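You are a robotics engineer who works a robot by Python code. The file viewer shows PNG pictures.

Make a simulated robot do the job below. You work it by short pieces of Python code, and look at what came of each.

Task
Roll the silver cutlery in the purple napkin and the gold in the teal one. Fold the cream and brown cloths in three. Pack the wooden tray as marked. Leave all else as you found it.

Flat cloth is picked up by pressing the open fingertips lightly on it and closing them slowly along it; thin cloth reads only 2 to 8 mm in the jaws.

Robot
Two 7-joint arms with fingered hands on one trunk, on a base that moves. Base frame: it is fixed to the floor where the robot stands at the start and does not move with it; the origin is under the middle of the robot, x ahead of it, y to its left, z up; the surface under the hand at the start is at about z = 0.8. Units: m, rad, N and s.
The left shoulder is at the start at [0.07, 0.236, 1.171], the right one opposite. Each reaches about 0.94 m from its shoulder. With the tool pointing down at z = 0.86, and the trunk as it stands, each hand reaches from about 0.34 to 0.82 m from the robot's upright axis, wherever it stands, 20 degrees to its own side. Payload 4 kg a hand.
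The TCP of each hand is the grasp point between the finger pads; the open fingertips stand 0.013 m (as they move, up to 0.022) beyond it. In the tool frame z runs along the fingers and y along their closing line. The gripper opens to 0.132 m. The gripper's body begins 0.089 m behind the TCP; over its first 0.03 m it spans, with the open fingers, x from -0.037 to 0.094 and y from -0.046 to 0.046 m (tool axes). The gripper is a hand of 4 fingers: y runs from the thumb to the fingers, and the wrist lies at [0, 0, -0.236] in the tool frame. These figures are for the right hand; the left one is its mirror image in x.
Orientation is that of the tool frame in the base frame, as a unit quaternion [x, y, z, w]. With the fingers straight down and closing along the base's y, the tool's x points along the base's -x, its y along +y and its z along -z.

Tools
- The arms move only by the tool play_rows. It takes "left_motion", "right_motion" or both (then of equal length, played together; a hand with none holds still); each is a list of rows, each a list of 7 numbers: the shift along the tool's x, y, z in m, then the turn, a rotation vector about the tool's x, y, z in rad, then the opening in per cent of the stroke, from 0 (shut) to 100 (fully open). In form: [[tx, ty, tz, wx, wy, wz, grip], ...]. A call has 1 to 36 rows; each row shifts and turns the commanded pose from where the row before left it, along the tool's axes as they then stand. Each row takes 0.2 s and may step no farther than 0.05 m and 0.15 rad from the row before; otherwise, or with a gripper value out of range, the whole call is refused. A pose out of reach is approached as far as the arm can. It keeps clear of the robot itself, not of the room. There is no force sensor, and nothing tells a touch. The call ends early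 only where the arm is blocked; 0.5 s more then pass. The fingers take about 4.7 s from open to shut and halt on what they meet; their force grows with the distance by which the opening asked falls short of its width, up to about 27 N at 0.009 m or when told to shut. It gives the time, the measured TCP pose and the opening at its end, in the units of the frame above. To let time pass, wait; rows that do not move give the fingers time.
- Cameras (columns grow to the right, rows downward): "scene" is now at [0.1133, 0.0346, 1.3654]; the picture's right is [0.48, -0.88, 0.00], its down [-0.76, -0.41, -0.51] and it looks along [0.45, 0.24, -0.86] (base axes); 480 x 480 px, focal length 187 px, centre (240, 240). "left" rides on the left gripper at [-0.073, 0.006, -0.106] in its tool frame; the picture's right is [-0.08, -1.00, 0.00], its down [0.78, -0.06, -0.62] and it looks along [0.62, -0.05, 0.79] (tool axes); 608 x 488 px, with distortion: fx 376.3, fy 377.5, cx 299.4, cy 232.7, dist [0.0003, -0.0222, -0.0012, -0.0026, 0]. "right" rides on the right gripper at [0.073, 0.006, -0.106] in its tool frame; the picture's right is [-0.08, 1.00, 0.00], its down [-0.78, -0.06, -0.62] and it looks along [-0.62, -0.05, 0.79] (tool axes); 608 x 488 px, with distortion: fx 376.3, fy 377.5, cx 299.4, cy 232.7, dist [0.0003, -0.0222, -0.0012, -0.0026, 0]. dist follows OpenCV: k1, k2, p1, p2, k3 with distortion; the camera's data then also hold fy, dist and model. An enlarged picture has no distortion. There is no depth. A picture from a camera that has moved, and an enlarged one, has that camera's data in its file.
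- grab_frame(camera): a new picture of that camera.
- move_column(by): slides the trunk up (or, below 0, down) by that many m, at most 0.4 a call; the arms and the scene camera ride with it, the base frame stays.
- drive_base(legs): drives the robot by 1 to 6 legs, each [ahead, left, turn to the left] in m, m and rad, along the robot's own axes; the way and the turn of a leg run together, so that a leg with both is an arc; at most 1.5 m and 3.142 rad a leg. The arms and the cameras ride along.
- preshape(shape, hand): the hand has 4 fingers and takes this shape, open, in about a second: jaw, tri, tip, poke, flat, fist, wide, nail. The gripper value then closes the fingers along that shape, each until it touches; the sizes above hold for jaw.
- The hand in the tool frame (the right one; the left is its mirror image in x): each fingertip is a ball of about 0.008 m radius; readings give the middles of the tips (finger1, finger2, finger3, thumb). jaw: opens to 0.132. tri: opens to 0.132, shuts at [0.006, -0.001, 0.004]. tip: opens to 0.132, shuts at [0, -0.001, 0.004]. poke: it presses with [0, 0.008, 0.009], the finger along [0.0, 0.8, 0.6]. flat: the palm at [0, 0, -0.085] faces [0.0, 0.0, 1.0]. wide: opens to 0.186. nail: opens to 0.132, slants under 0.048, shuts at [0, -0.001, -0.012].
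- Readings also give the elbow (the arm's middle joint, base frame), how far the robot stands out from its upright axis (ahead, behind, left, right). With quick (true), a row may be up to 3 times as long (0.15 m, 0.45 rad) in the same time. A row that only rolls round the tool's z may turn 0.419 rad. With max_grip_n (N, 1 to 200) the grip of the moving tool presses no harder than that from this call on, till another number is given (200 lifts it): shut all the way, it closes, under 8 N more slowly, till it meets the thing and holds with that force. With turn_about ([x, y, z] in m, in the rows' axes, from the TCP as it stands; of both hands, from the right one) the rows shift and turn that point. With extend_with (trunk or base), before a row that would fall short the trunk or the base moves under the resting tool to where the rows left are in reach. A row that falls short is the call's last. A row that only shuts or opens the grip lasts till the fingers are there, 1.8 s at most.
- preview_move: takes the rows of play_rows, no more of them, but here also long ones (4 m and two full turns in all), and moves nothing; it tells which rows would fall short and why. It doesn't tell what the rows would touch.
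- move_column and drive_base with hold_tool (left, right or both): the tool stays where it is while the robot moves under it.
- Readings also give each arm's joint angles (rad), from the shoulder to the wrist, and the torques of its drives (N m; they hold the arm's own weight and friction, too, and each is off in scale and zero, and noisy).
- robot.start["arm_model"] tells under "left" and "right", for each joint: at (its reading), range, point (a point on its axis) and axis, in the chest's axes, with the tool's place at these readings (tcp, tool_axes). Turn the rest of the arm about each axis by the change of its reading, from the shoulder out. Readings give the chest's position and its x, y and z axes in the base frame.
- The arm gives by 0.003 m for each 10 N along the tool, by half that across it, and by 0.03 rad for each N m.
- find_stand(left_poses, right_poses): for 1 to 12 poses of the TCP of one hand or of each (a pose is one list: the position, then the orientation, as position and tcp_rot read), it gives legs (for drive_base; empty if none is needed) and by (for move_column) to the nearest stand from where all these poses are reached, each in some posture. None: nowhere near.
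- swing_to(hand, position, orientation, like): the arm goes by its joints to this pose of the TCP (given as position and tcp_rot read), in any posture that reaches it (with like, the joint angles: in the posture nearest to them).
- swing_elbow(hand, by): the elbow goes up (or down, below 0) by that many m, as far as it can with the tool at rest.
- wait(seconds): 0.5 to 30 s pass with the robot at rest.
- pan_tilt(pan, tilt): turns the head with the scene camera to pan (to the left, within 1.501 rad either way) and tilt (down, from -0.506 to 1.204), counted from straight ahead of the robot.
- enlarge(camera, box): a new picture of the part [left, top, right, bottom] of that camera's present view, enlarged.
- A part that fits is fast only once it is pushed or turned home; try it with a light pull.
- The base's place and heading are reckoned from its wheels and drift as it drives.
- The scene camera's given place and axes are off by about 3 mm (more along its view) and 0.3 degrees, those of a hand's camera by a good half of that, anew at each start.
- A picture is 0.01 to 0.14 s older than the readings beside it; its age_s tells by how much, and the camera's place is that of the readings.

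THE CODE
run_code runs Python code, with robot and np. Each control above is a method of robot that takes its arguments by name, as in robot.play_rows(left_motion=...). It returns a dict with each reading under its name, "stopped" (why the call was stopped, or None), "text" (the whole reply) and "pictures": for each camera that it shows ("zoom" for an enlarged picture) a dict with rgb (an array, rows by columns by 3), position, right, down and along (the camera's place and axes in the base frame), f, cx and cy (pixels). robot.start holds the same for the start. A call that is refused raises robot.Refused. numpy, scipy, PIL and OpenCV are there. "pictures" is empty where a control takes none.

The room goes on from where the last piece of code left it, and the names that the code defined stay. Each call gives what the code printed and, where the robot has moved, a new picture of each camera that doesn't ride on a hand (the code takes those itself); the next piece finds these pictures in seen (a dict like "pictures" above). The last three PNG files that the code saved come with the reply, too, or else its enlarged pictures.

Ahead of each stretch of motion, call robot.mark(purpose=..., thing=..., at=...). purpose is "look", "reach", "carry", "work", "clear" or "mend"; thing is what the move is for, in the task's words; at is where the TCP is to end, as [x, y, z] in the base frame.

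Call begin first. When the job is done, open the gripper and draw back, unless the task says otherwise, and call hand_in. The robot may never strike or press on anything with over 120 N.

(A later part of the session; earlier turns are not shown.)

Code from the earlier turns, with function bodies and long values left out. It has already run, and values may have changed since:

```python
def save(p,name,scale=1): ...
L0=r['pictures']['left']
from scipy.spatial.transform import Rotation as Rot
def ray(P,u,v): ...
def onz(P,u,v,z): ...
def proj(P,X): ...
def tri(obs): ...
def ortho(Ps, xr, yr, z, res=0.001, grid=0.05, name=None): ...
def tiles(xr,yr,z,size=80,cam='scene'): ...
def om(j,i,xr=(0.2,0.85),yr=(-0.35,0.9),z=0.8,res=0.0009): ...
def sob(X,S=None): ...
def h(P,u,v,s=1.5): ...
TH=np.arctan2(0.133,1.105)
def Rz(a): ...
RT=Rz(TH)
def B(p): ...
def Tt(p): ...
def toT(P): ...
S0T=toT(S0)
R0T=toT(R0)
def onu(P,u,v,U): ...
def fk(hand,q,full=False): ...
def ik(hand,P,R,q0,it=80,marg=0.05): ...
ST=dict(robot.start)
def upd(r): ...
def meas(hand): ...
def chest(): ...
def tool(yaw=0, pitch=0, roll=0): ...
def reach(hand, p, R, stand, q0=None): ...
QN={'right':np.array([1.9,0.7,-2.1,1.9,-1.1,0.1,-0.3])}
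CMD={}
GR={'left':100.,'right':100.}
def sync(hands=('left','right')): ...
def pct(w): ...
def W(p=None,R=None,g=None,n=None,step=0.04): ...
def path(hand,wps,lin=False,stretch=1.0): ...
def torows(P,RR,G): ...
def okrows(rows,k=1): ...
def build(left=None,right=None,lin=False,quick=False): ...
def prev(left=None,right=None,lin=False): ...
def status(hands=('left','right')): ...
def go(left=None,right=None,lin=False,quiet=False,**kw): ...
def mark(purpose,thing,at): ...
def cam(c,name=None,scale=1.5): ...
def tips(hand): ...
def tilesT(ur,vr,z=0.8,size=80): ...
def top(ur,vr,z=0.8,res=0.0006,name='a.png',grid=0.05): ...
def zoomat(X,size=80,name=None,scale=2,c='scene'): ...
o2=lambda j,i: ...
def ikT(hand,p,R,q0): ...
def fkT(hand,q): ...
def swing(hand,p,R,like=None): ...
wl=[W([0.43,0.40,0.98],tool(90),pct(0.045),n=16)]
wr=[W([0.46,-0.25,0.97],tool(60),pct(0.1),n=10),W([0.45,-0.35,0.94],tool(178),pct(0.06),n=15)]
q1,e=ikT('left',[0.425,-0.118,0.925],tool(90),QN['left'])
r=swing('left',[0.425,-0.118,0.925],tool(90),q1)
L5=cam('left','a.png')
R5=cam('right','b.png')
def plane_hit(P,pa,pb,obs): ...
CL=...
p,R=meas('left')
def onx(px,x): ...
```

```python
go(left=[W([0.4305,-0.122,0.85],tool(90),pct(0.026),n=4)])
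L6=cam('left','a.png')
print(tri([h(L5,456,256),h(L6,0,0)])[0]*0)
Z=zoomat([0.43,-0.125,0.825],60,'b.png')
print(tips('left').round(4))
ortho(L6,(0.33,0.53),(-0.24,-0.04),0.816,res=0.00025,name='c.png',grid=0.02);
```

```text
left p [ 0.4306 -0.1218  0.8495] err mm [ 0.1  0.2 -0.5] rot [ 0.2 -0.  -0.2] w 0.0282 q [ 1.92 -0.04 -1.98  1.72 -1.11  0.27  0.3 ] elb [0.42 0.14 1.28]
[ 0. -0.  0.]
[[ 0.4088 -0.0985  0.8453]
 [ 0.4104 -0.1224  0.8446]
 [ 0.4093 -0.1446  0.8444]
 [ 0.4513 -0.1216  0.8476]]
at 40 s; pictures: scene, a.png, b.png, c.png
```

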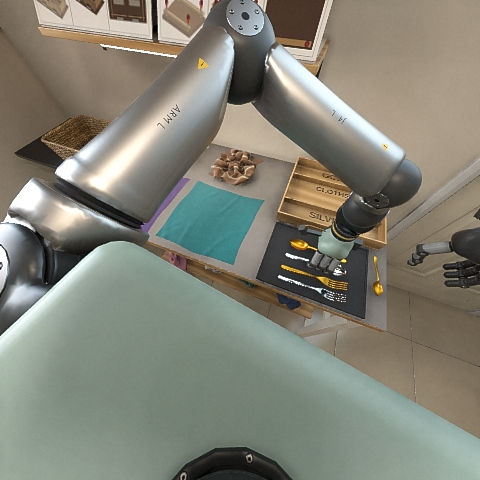

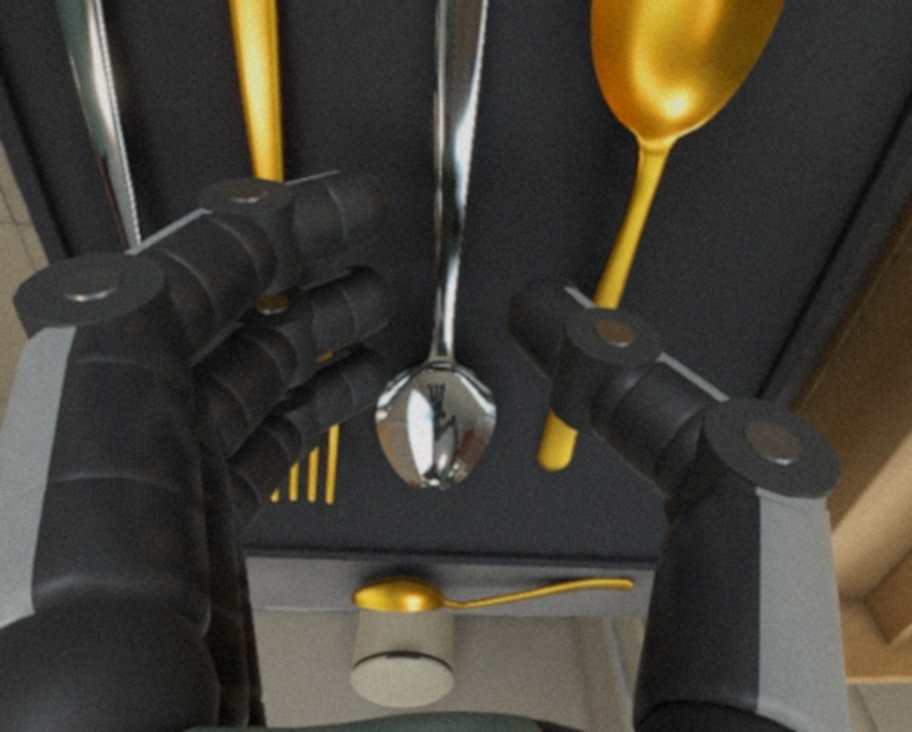

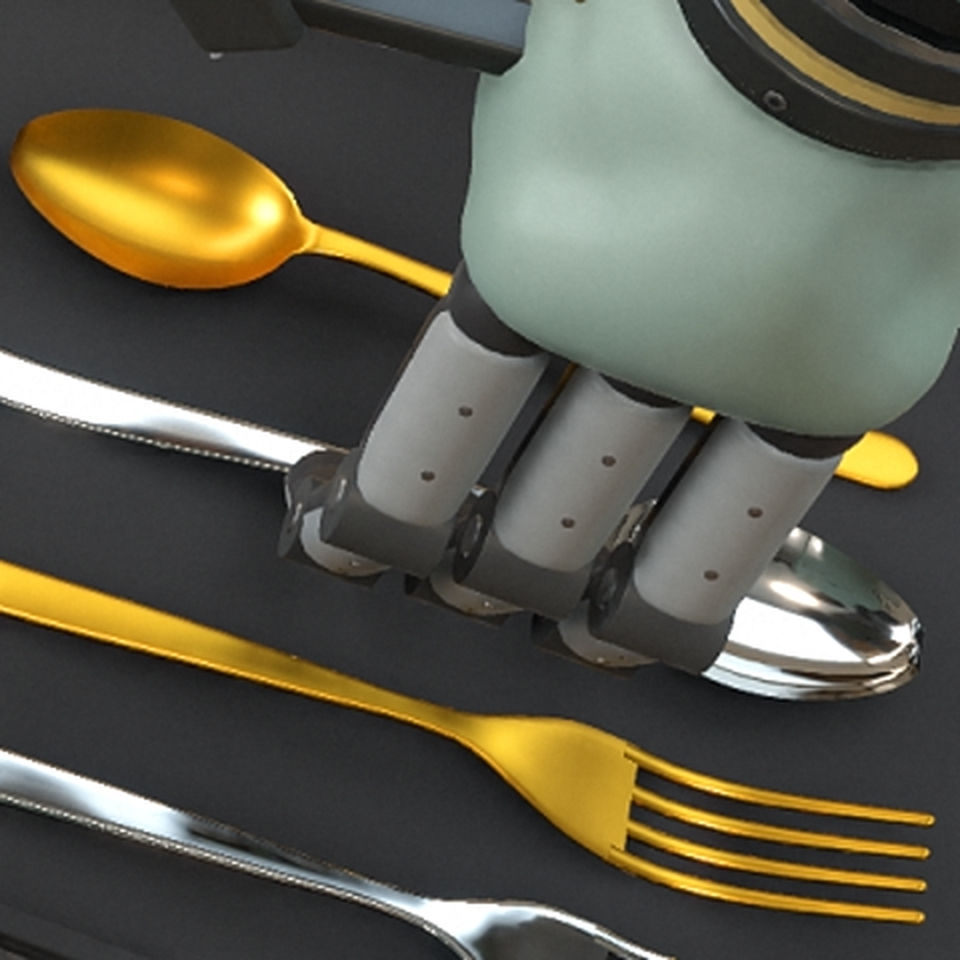

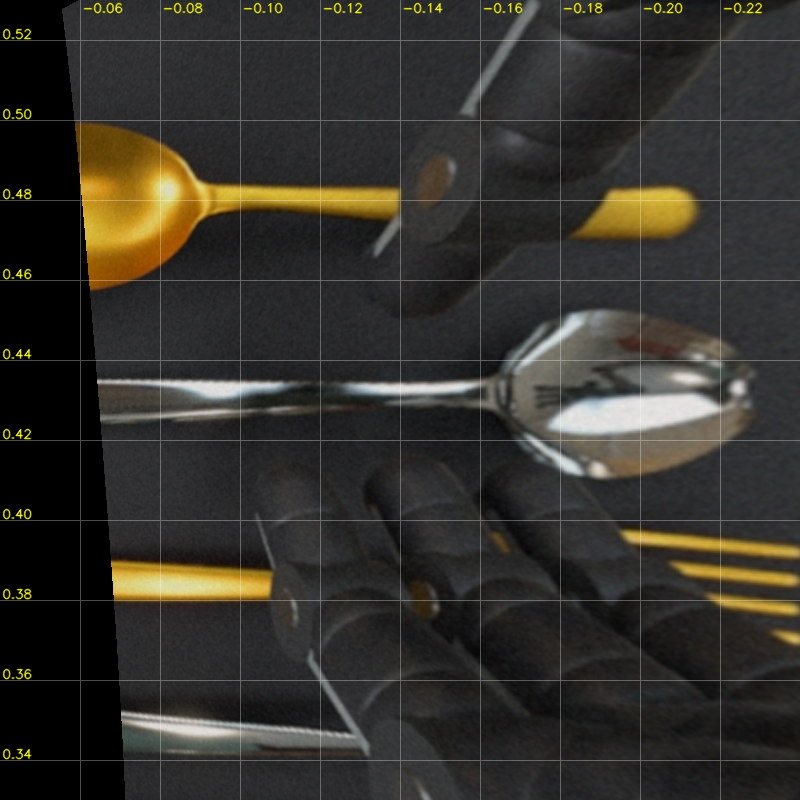

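```python
print('neck',tri([h(L5,456,256),h(L6,441,360)]))
print('gold neck',tri([h(L5,603,88),h(L6,655,145)]))
print('gold end',tri([h(L5,541,358),h(L6,553,471)]))
print('gold tea end',tri([h(L5,610,472),h(L6,635,584)]),tri([h(L5,379,479),h(L6,353,597)]),tri([h(L5,456,485),h(L6,445,604)]))
print('tine',tri([h(L5,369,377),h(L6,330,504)]))
# fingers seen by the scene camera against their told places
tp=tips('left'); p,R=meas('left')
print('pip f1 told',p+R@np.array([-0.023,0.046,-0.047]), np.array(proj(Z,p+R@np.array([-0.023,0.046,-0.047])))*2, np.array(proj(Z,p+R@np.array([0.023,0.046,-0.047])))*2)
```

```text
neck (array([ 0.43157112, -0.16097797,  0.81918687]), [7.371987714724494e-05, 7.371987714727761e-05])
gold neck (array([ 0.47713302, -0.08953758,  0.82329742]), [0.0004054700847374191, 0.00040547008473752923])
gold end (array([ 0.47906304, -0.21807923,  0.8130957 ]), [0.00011670792305418274, 0.00011670792305422642])
gold tea end (array([ 0.53942235, -0.30925005,  0.80621954]), [0.0004056964581765037, 0.0004056964581765307]) (array([ 0.39866717, -0.31596076,  0.81440346]), [0.000525872791708252, 0.0005258727917083451]) (array([ 0.44415946, -0.31527876,  0.81669854]), [8.832601350533136e-05, 8.832601350544774e-05])
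tine (array([ 0.39527831, -0.22248658,  0.82967865]), [0.0002513537784304961, 0.0002513537784304625])
pip f1 told [ 0.38470561 -0.09879226  0.89655721] [437.78397429 489.95819   ] [714.48857862 585.0804689 ]
at 40 s; pictures: none, as the robot has not moved
```

```python
go(left=[W([0.4315,-0.132,0.828],tool(90.3),pct(0.02),n=3),W([0.4315,-0.132,0.8195],n=3)])
print(tips('left').round(4), ST['left_joint torques'])
go(left=[W(g=0,n=1)],max_grip_n=12)
print(tips('left').round(4))
save(toT(robot.enlarge(camera='left',box=[200,90,400,310])['pictures']['zoom']),'a.png',1.5)
```

```text
left p [ 0.4311 -0.1321  0.8222] err mm [-0.4 -0.1  2.7] rot [ 0.2 -0.   0.1] w 0.0206 q [ 1.87 -0.09 -2.02  1.67 -1.07  0.25  0.3 ] elb [0.42 0.13 1.26]
[[ 0.4132 -0.109   0.8173]
 [ 0.4131 -0.1324  0.8174]
 [ 0.4135 -0.1556  0.8164]
 [ 0.45   -0.1314  0.8187]] [15.49, 0.7, 4.24, -2.54, 0.02, -0.55, 0.02]
left p [ 0.4315 -0.132   0.8233] err mm [ 0.  -0.   3.8] rot [-0.1 -0.1 -0. ] w 0.0124 q [ 1.87 -0.08 -2.02  1.67 -1.07  0.25  0.3 ] elb [0.42 0.13 1.26]
[[ 0.4201 -0.11    0.818 ]
 [ 0.4182 -0.1318  0.8187]
 [ 0.4141 -0.1549  0.8174]
 [ 0.4487 -0.1321  0.8193]]
at 42 s; pictures: scene, a.png
```

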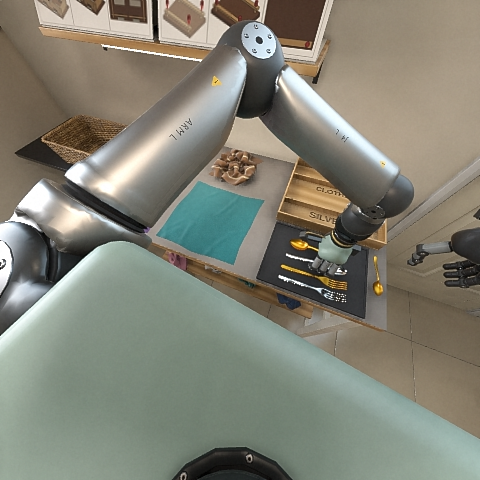

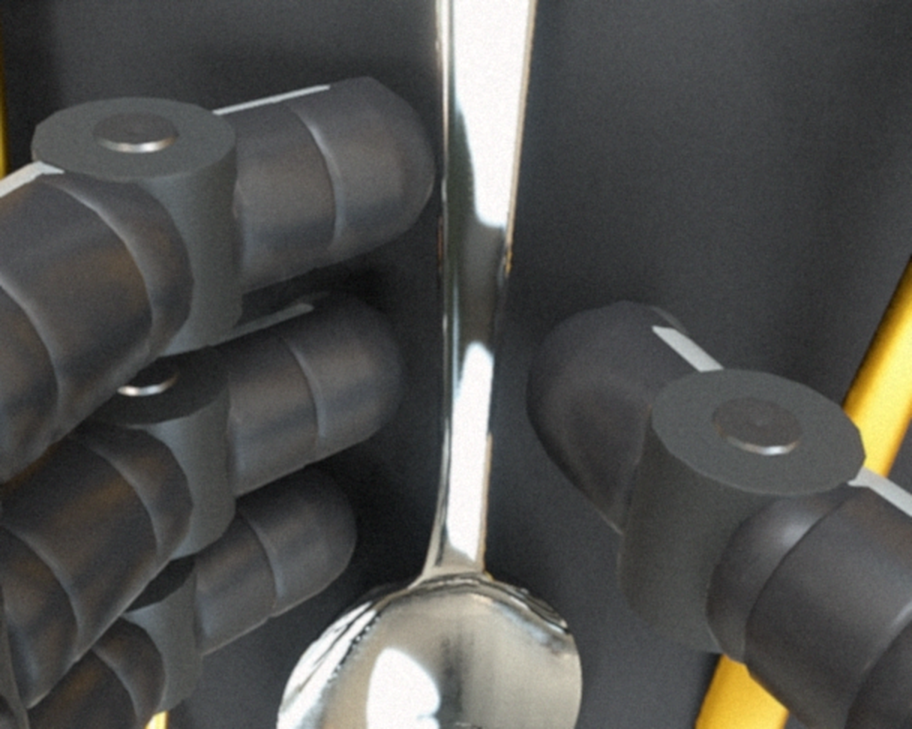

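```python
go(left=[W([0.4315,-0.132,0.8232],n=2),W(n=3)])
print(tips('left').round(4))
save(toT(robot.enlarge(camera='left',box=[200,90,400,310])['pictures']['zoom']),'a.png',1.5)
```

```text
left p [ 0.4312 -0.1322  0.823 ] err mm [-0.3 -0.2 -0.2] rot [0.1 0.1 0.1] w 0.0 q [ 1.87 -0.08 -2.02  1.67 -1.07  0.25  0.3 ] elb [0.42 0.13 1.26]
[[ 0.4296 -0.1093  0.8188]
 [ 0.4244 -0.1321  0.8184]
 [ 0.4236 -0.1548  0.8192]
 [ 0.4386 -0.1319  0.8209]]
at 44 s; pictures: scene, a.png
```

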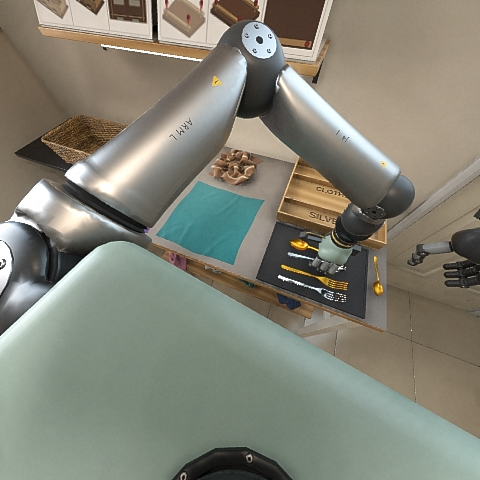

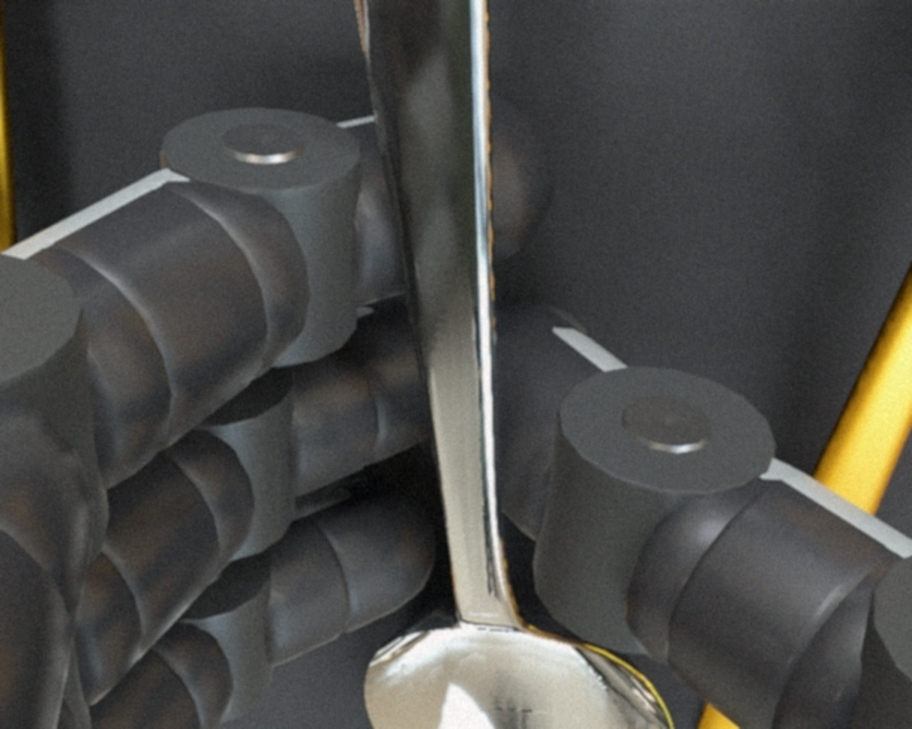

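```python
cam('left','a.png')
mark('carry','silver spoon',[0.44,0.60,0.82])
go(left=[W([0.4315,-0.132,0.848],n=5)])
print(tips('left').round(4))
cam('left','b.png')
Z=zoomat([0.43,-0.125,0.835],70,'c.png')
```

```text
left p [ 0.4309 -0.1315  0.848 ] err mm [-0.6  0.5 -0. ] rot [0.1 0.1 0.1] w 0.0 q [ 1.91 -0.07 -1.98  1.69 -1.1   0.29  0.31] elb [0.42 0.14 1.28]
[[ 0.4293 -0.1086  0.8438]
 [ 0.4249 -0.1322  0.8416]
 [ 0.4233 -0.1542  0.8442]
 [ 0.4378 -0.1314  0.8448]]
at 45 s; pictures: scene, a.png, b.png, c.png
```

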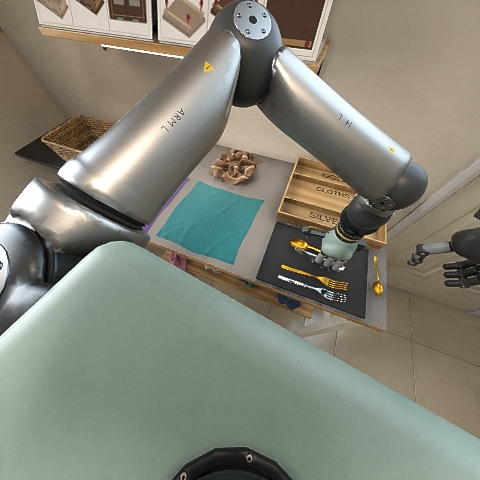

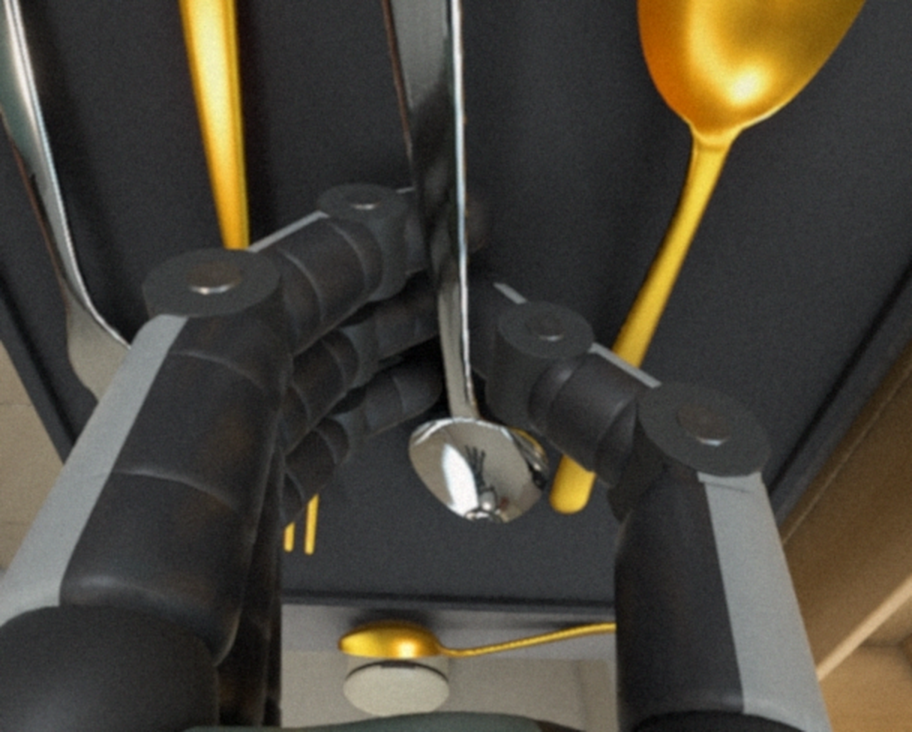

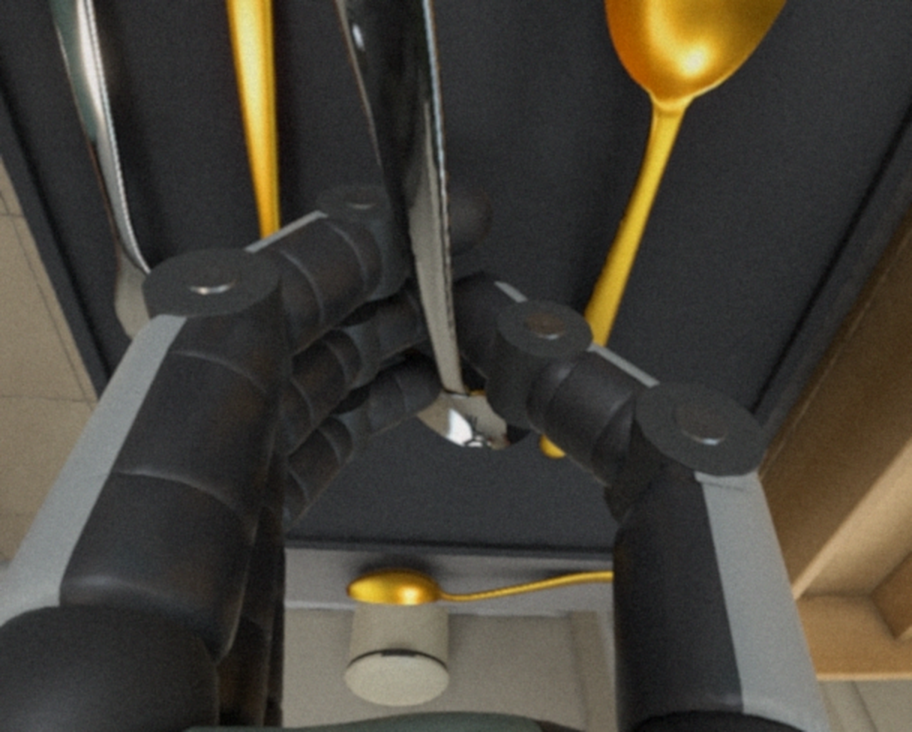

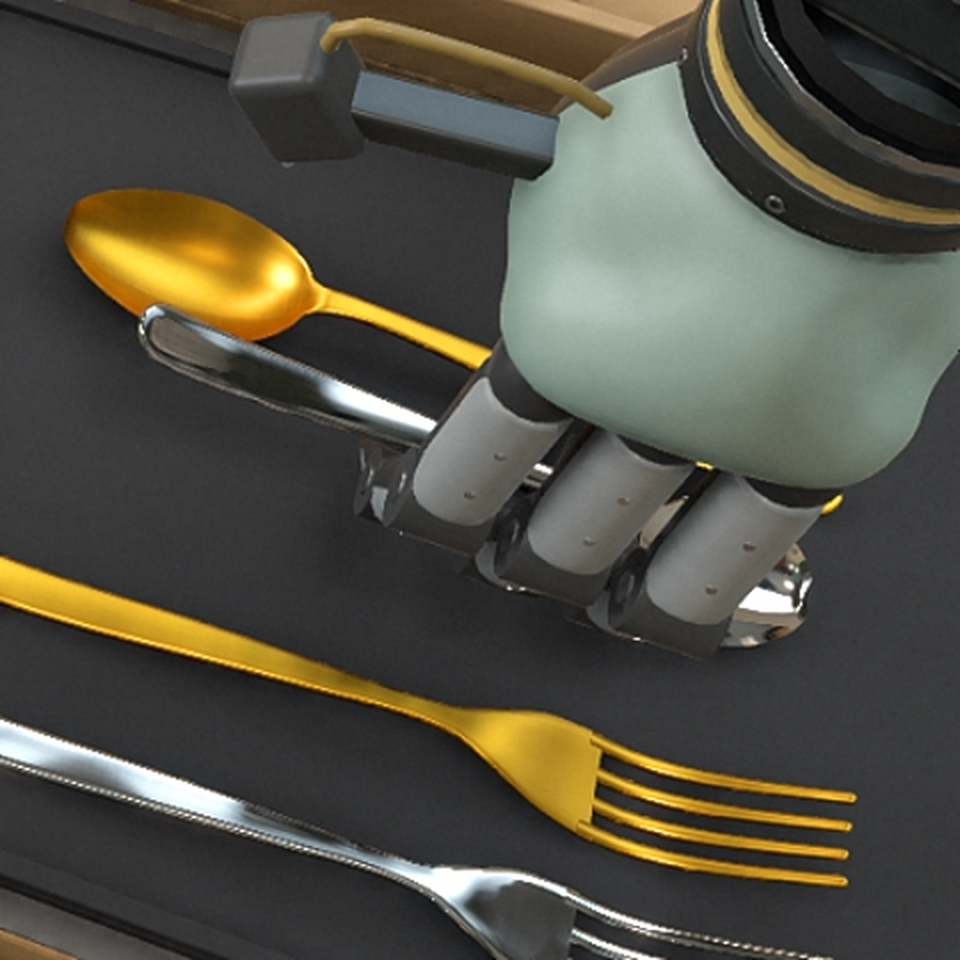

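```python
mark('mend','silver spoon',[0.4315,-0.145,0.86])
go(left=[W([0.4315,-0.132,0.8245],n=4),W(g=pct(0.024),n=5),W([0.4315,-0.142,0.865],tool(90,-6),pct(0.03),n=4)],max_grip_n=200)
upd(robot.preshape(shape='nail',hand='left')); GR['left']=100.
L7=cam('left','a.png')
ortho(L7,(0.33,0.53),(-0.24,-0.04),0.823,res=0.00025,name='c.png',grid=0.02);
```

```text
left p [ 0.4311 -0.1421  0.8647] err mm [-0.4 -0.1 -0.3] rot [-0.  -0.2  0.3] w 0.0289 q [ 1.91 -0.08 -1.96  1.59 -1.12  0.42  0.23] elb [0.42 0.13 1.27]
at 50 s; pictures: scene, a.png, c.png
```

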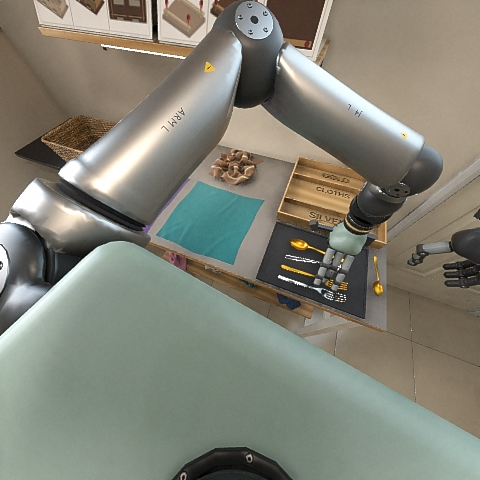

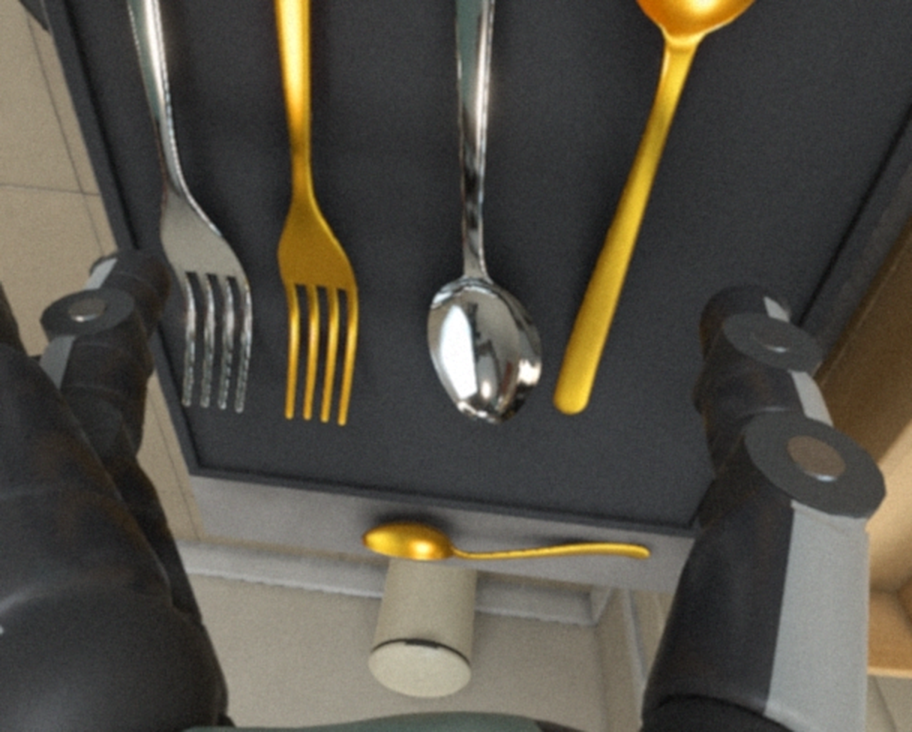

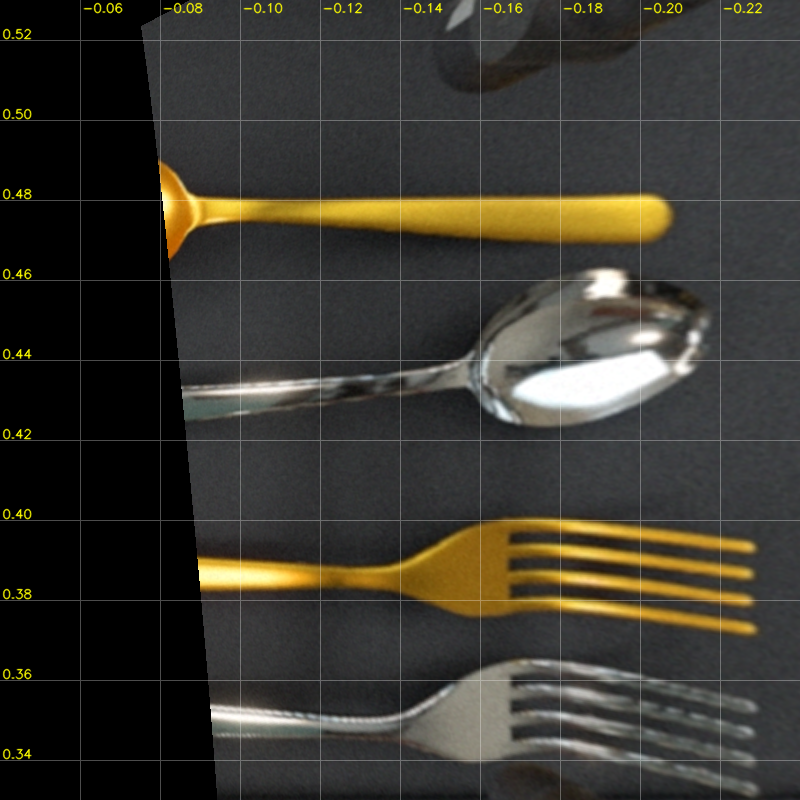

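```python
def toolp(yaw,tilt=0):
    # yaw, then tilt about the tool's own x; tilt>0 raises the fingers' side
    return tool(yaw)@Rot.from_euler('x',-tilt,degrees=True).as_matrix()
print(toolp(90,8).round(3), tool(90,-8).round(3))
def nailtcp(pt,R): return np.array(pt,float)-R@np.array([0,-0.0015,-0.012])
R=toolp(96,8); tg=nailtcp([0.4355,-0.143,0.8245],R); print(tg)
mark('reach','silver spoon',tg)
go(left=[W(tg+[0,0,0.03],R,pct(0.04),n=16),W(tg+[0,0,0.012],R,pct(0.018),n=4),W(tg,R,pct(0.016),n=3)])
print(tips('left').round(4))
save(toT(robot.enlarge(camera='left',box=[200,90,400,310])['pictures']['zoom']),'a.png',1.2)
Z=zoomat([0.43,-0.135,0.825],50,'c.png')
```

```text
[[-0.    -0.99  -0.139]
 [-1.     0.     0.   ]
 [ 0.     0.139 -0.99 ]] [[-0.    -0.99  -0.139]
 [-1.     0.     0.   ]
 [ 0.     0.139 -0.99 ]]
[ 0.43236181 -0.14332984  0.81282554]
left p [ 0.4333 -0.1438  0.8163] err mm [ 1.  -0.5  3.5] rot [ 0.  -0.7  0.2] w 0.0154 q [ 1.81 -0.09 -2.01  1.53 -1.08  0.37  0.3 ] elb [0.43 0.13 1.24]
[[ 0.3333 -0.1318  0.84  ]
 [ 0.4197 -0.1454  0.8288]
 [ 0.3373 -0.178   0.8399]
 [ 0.4528 -0.1419  0.8265]]
at 56 s; pictures: scene, a.png, c.png
```

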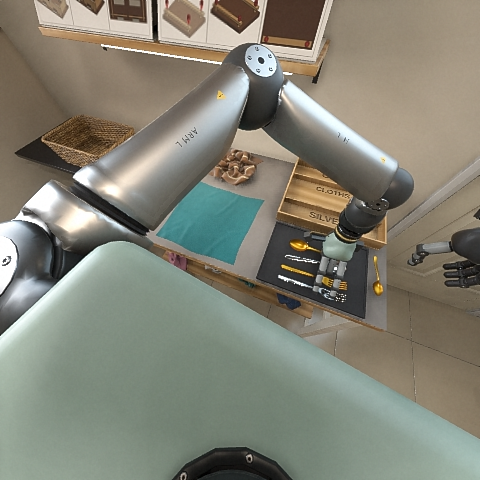

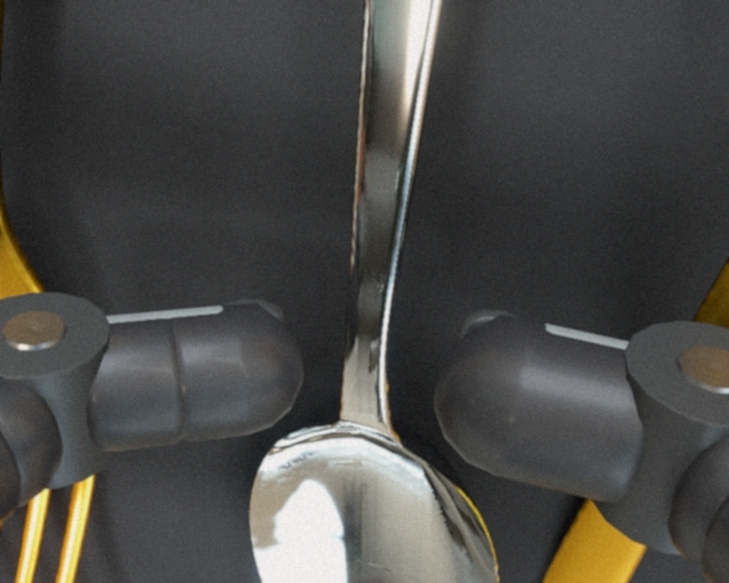

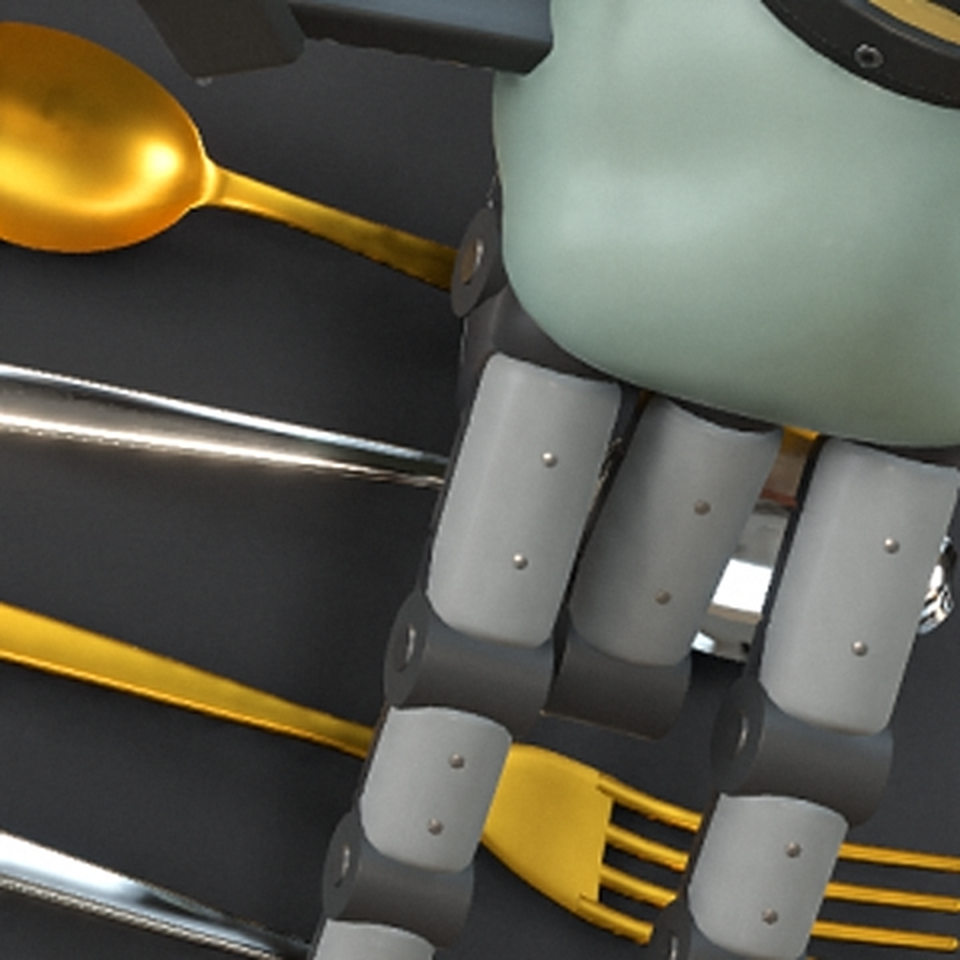

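```python
R=toolp(96,6); tg=nailtcp([0.4358,-0.143,0.8268],R)
go(left=[W(tg,R,n=1),W(g=0,n=1),W(n=3)],max_grip_n=5)
print(tips('left').round(4))
save(toT(robot.enlarge(camera='left',box=[200,90,400,310])['pictures']['zoom']),'a.png',1.2)
mark('carry','silver spoon',[0.44,0.58,0.815])
go(left=[W(tg+[0,0,0.032],n=4)])
cam('left','b.png')
Z=zoomat([0.43,-0.125,0.845],70,'c.png')
```

```text
left p [ 0.4327 -0.1432  0.8158] err mm [-0.4  0.1  0.8] rot [-0.1 -0.   0.1] w 0.0025 q [ 1.81 -0.09 -2.01  1.56 -1.08  0.34  0.31] elb [0.43 0.13 1.24]
[[ 0.3417 -0.1299  0.8267]
 [ 0.4259 -0.1443  0.8287]
 [ 0.3488 -0.1753  0.8248]
 [ 0.4455 -0.1415  0.8271]]
left p [ 0.4329 -0.1434  0.848 ] err mm [-0.2 -0.1  1. ] rot [-0.1 -0.1  0.1] w 0.0012 q [ 1.87 -0.07 -1.96  1.58 -1.11  0.38  0.32] elb [0.42 0.13 1.26]
at 59 s; pictures: scene, a.png, b.png, c.png
```

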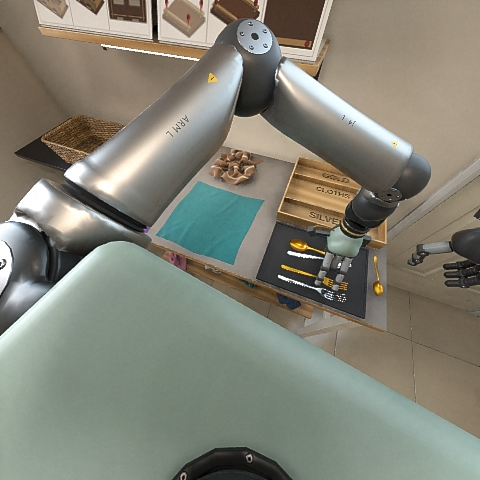

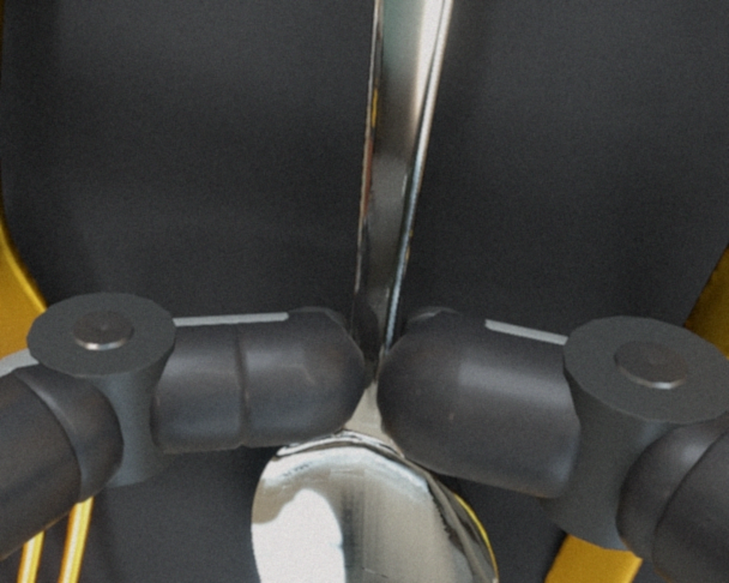

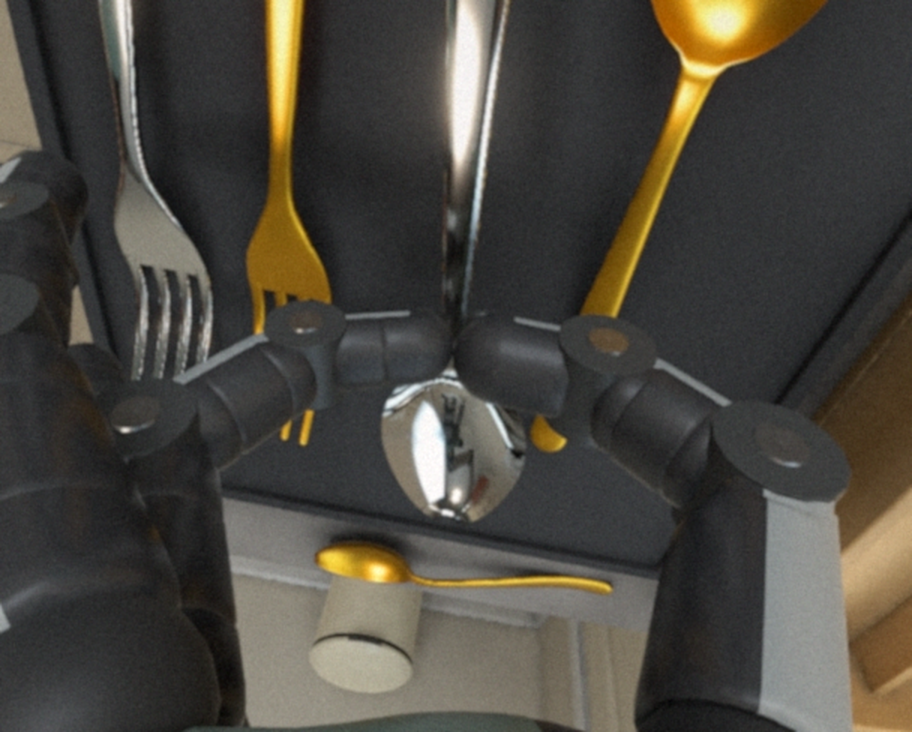

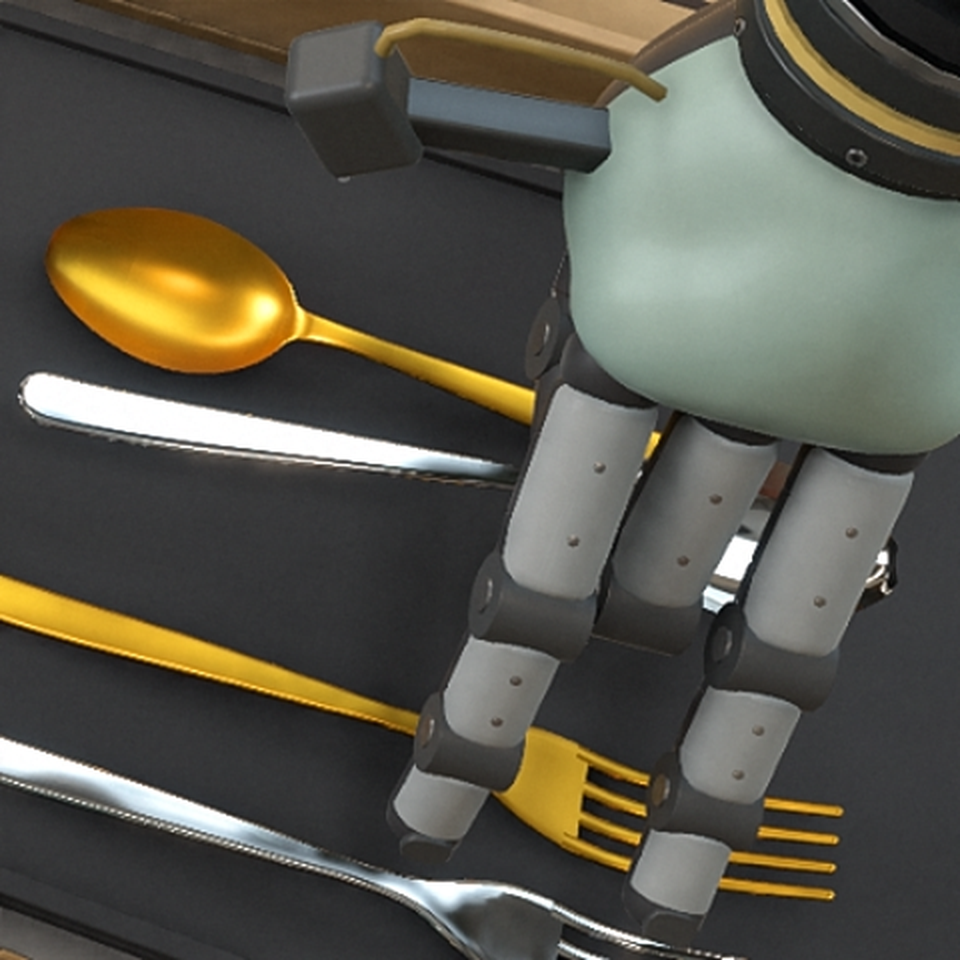

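```python
R=toolp(90,6)
wp=[W([0.432,-0.10,0.868],toolp(95,6),n=3),W([0.43,0.25,0.875],R,step=0.04),W([0.428,0.56,0.858],R,step=0.04),W(nailtcp([0.430,0.585,0.852],R),R,n=3)]
prev(left=wp); go(left=wp)
L8=cam('left','a.png'); Z=zoomat([0.43,0.60,0.82],60,'b.png')
ortho(L8,(0.32,0.52),(0.45,0.70),0.812,res=0.0003,name='c.png',grid=0.02);
```

```text
preview 23 rows: left hand would fall short: row 16, 17, 18, 19, 20, 21 (row 16: joint 3, 5 at its end (1 is at the shoulder); short by 0.03 m and 0.0 rad; another posture of the arm reaches the last pose; with extend_with the robot looks for a place from which the rows are in reach)
left fingertips at the last pose, as now bent (base frame): [[0.271, 0.645, 0.847], [0.349, 0.631, 0.851], [0.271, 0.599, 0.849], [0.366, 0.633, 0.851]]
left p [0.4312 0.4017 0.8704] err mm [   3.9 -183.3   30.2] rot [0.2 0.2 0. ] w 0.0 q [ 2.45  1.32 -2.55  2.02 -1.47  0.18 -0.85] elb [0.22 0.55 1.23]
at 64 s; pictures: scene, a.png, b.png, c.png
```

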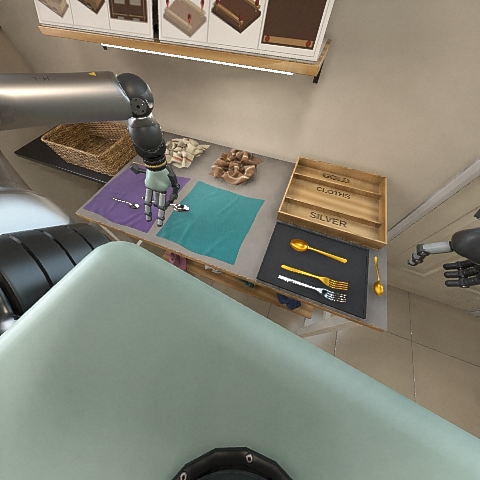

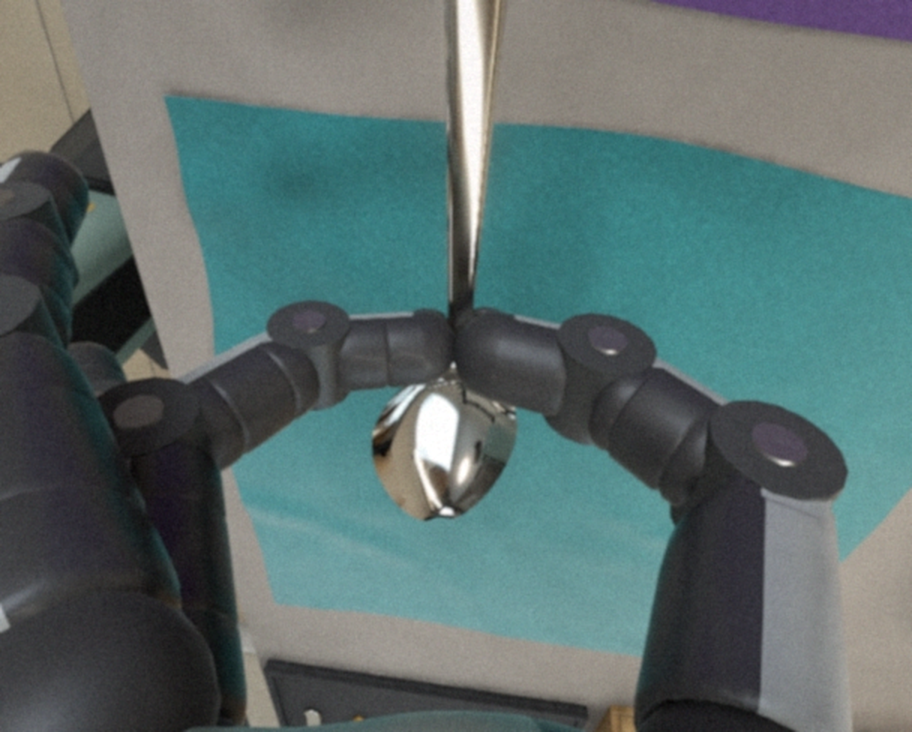

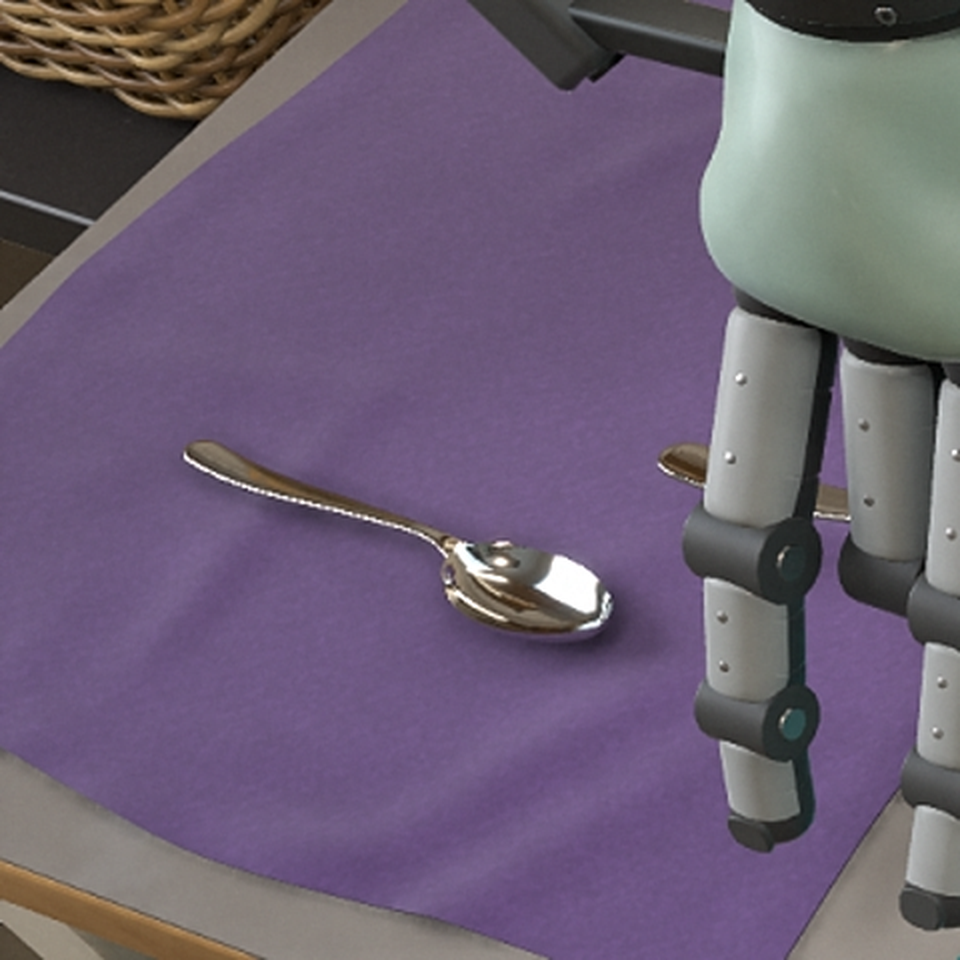

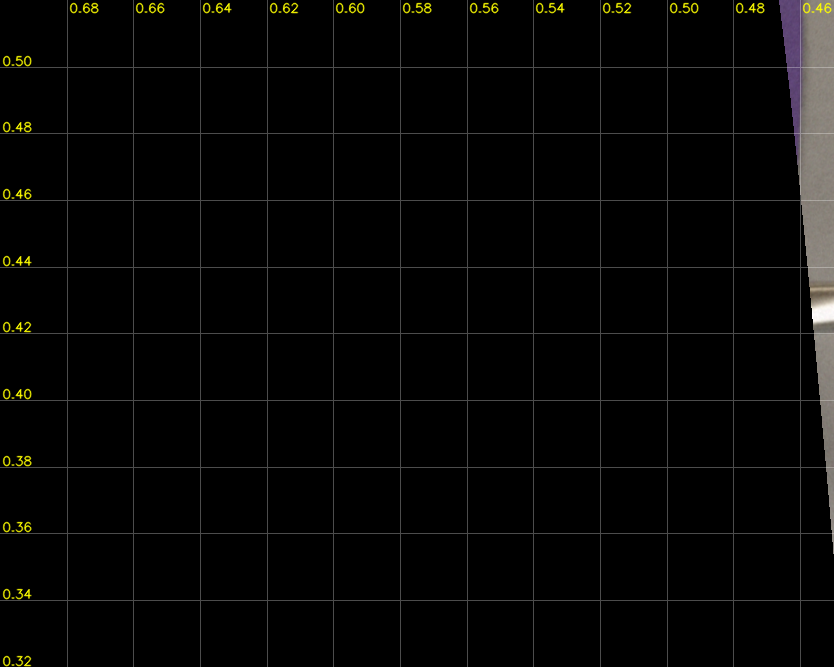

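```python
sync(['left'])
def go(left=None,right=None,lin=False,quiet=False,check=True,**kw):
    out,rows,n=build(left,right,lin,kw.get('quick',False))
    if check:
        k=int(np.ceil(n/36)); pk={}
        for hd,(P,RR,G) in out.items():
            idx=[min(i,len(P)-1) for i in list(range(0,n,k))+[n]]
            pk[hd+'_motion']=torows(P[idx],RR[idx],G[idx])
        t=robot.preview_move(**pk)['text']
        if 'every row is in reach' not in t: raise RuntimeError('NOT MOVED: '+t[:600])
    for a in range(0,n,36):
        r=upd(robot.play_rows(**{hd+'_motion':rows[hd][a:a+36] for hd in rows},**kw))
        far=[hd for hd in out if np.linalg.norm(meas(hd)[0]-out[hd][0][min(a+36,len(out[hd][0])-1)])>0.015]
        if r.get('stopped') or far:
            for hd in out: GR[hd]=rows[hd][min(a+35,n-1)][6]
            print(r['text'][:400]); sync(list(out)); status(list(out)); raise RuntimeError('stopped or short')
    for hd,(P,RR,G) in out.items(): CMD[hd]=(P[-1],RR[-1]); GR[hd]=G[-1]
    if not quiet: status(list(out))
    return r
def feas(hand,p,R,stand,heading=0.0,marg=0.04):
    Rh=Rz(heading); best=None
    for q0 in (QN[hand],[2.2,0.5,-2.4,1.7,-0.8,0.3,-0.5],[1.3,0.7,-1.4,1.8,-1.2,0,0.3]):
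        q,e=ik(hand,Rh.T@(np.array(p)-np.array(stand)),Rh.T@R,q0,marg=marg)
        if best is None or e<best[1]: best=(q,e)
        if e<1e-3: break
    return best
for zc in (1.17,1.22,1.27,1.32):
    print(zc,[round(feas('left',[0.43,v,0.865],toolp(90,6),(0.004,0,zc),-TH)[1],3) for v in (0.3,0.4,0.5,0.585)],
      [round(feas('left',p,R_,(0.004,0,zc),-TH)[1],3) for p,R_ in (([0.43,0.585,0.81],toolp(90,6)),([0.347,-0.12,0.81],toolp(90,0)),([0.347,-0.12,0.87],toolp(90,0)))])
```

```text
1.17 [0.0, 0.007, 0.041, 0.047] [0.007, 0.0, 0.0]
1.22 [0.0, 0.0, 0.006, 0.01] [0.0, 0.0, 0.0]
1.27 [0.0, 0.0, 0.0, 0.0] [0.0, 0.0, 0.0]
1.32 [0.0, 0.0, 0.0, 0.0] [0.0, 0.0, 0.0]
at 64 s; pictures: none, as the robot has not moved
```

```python
upd(robot.move_column(by=0.11,hold_tool='left')); sync(); status()
R=toolp(90,6)
wp=[W([0.428,0.55,0.858],R,step=0.035),W(nailtcp([0.430,0.585,0.852],R),R,n=3)]
go(left=wp)
L8=cam('left','a.png'); Z=zoomat([0.43,0.60,0.82],60,'b.png')
ortho(L8,(0.32,0.52),(0.45,0.70),0.812,res=0.0003,name='c.png',grid=0.02);
```

```text
left p [0.431  0.4016 0.869 ] err mm [0. 0. 0.] rot [0. 0. 0.] w 0.0 q [ 2.11  1.27 -2.57  1.93 -1.15  0.05 -0.87] elb [0.25 0.54 1.32]
right p [ 0.4491 -0.3508  1.0498] err mm [0. 0. 0.] rot [0. 0. 0.] w 0.0602 q [ 2.31  0.84 -2.3   1.98 -1.24  0.37 -2.19] elb [ 0.21 -0.51  1.43]
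left p [0.4281 0.5858 0.8416] err mm [0.8 0.8 1.4] rot [ 0.3 -0.1 -0.4] w 0.0 q [ 1.87  1.46 -2.33  1.44 -1.22  0.09 -1.49] elb [0.2  0.56 1.27]
at 68 s; pictures: scene, a.png, b.png, c.png
```

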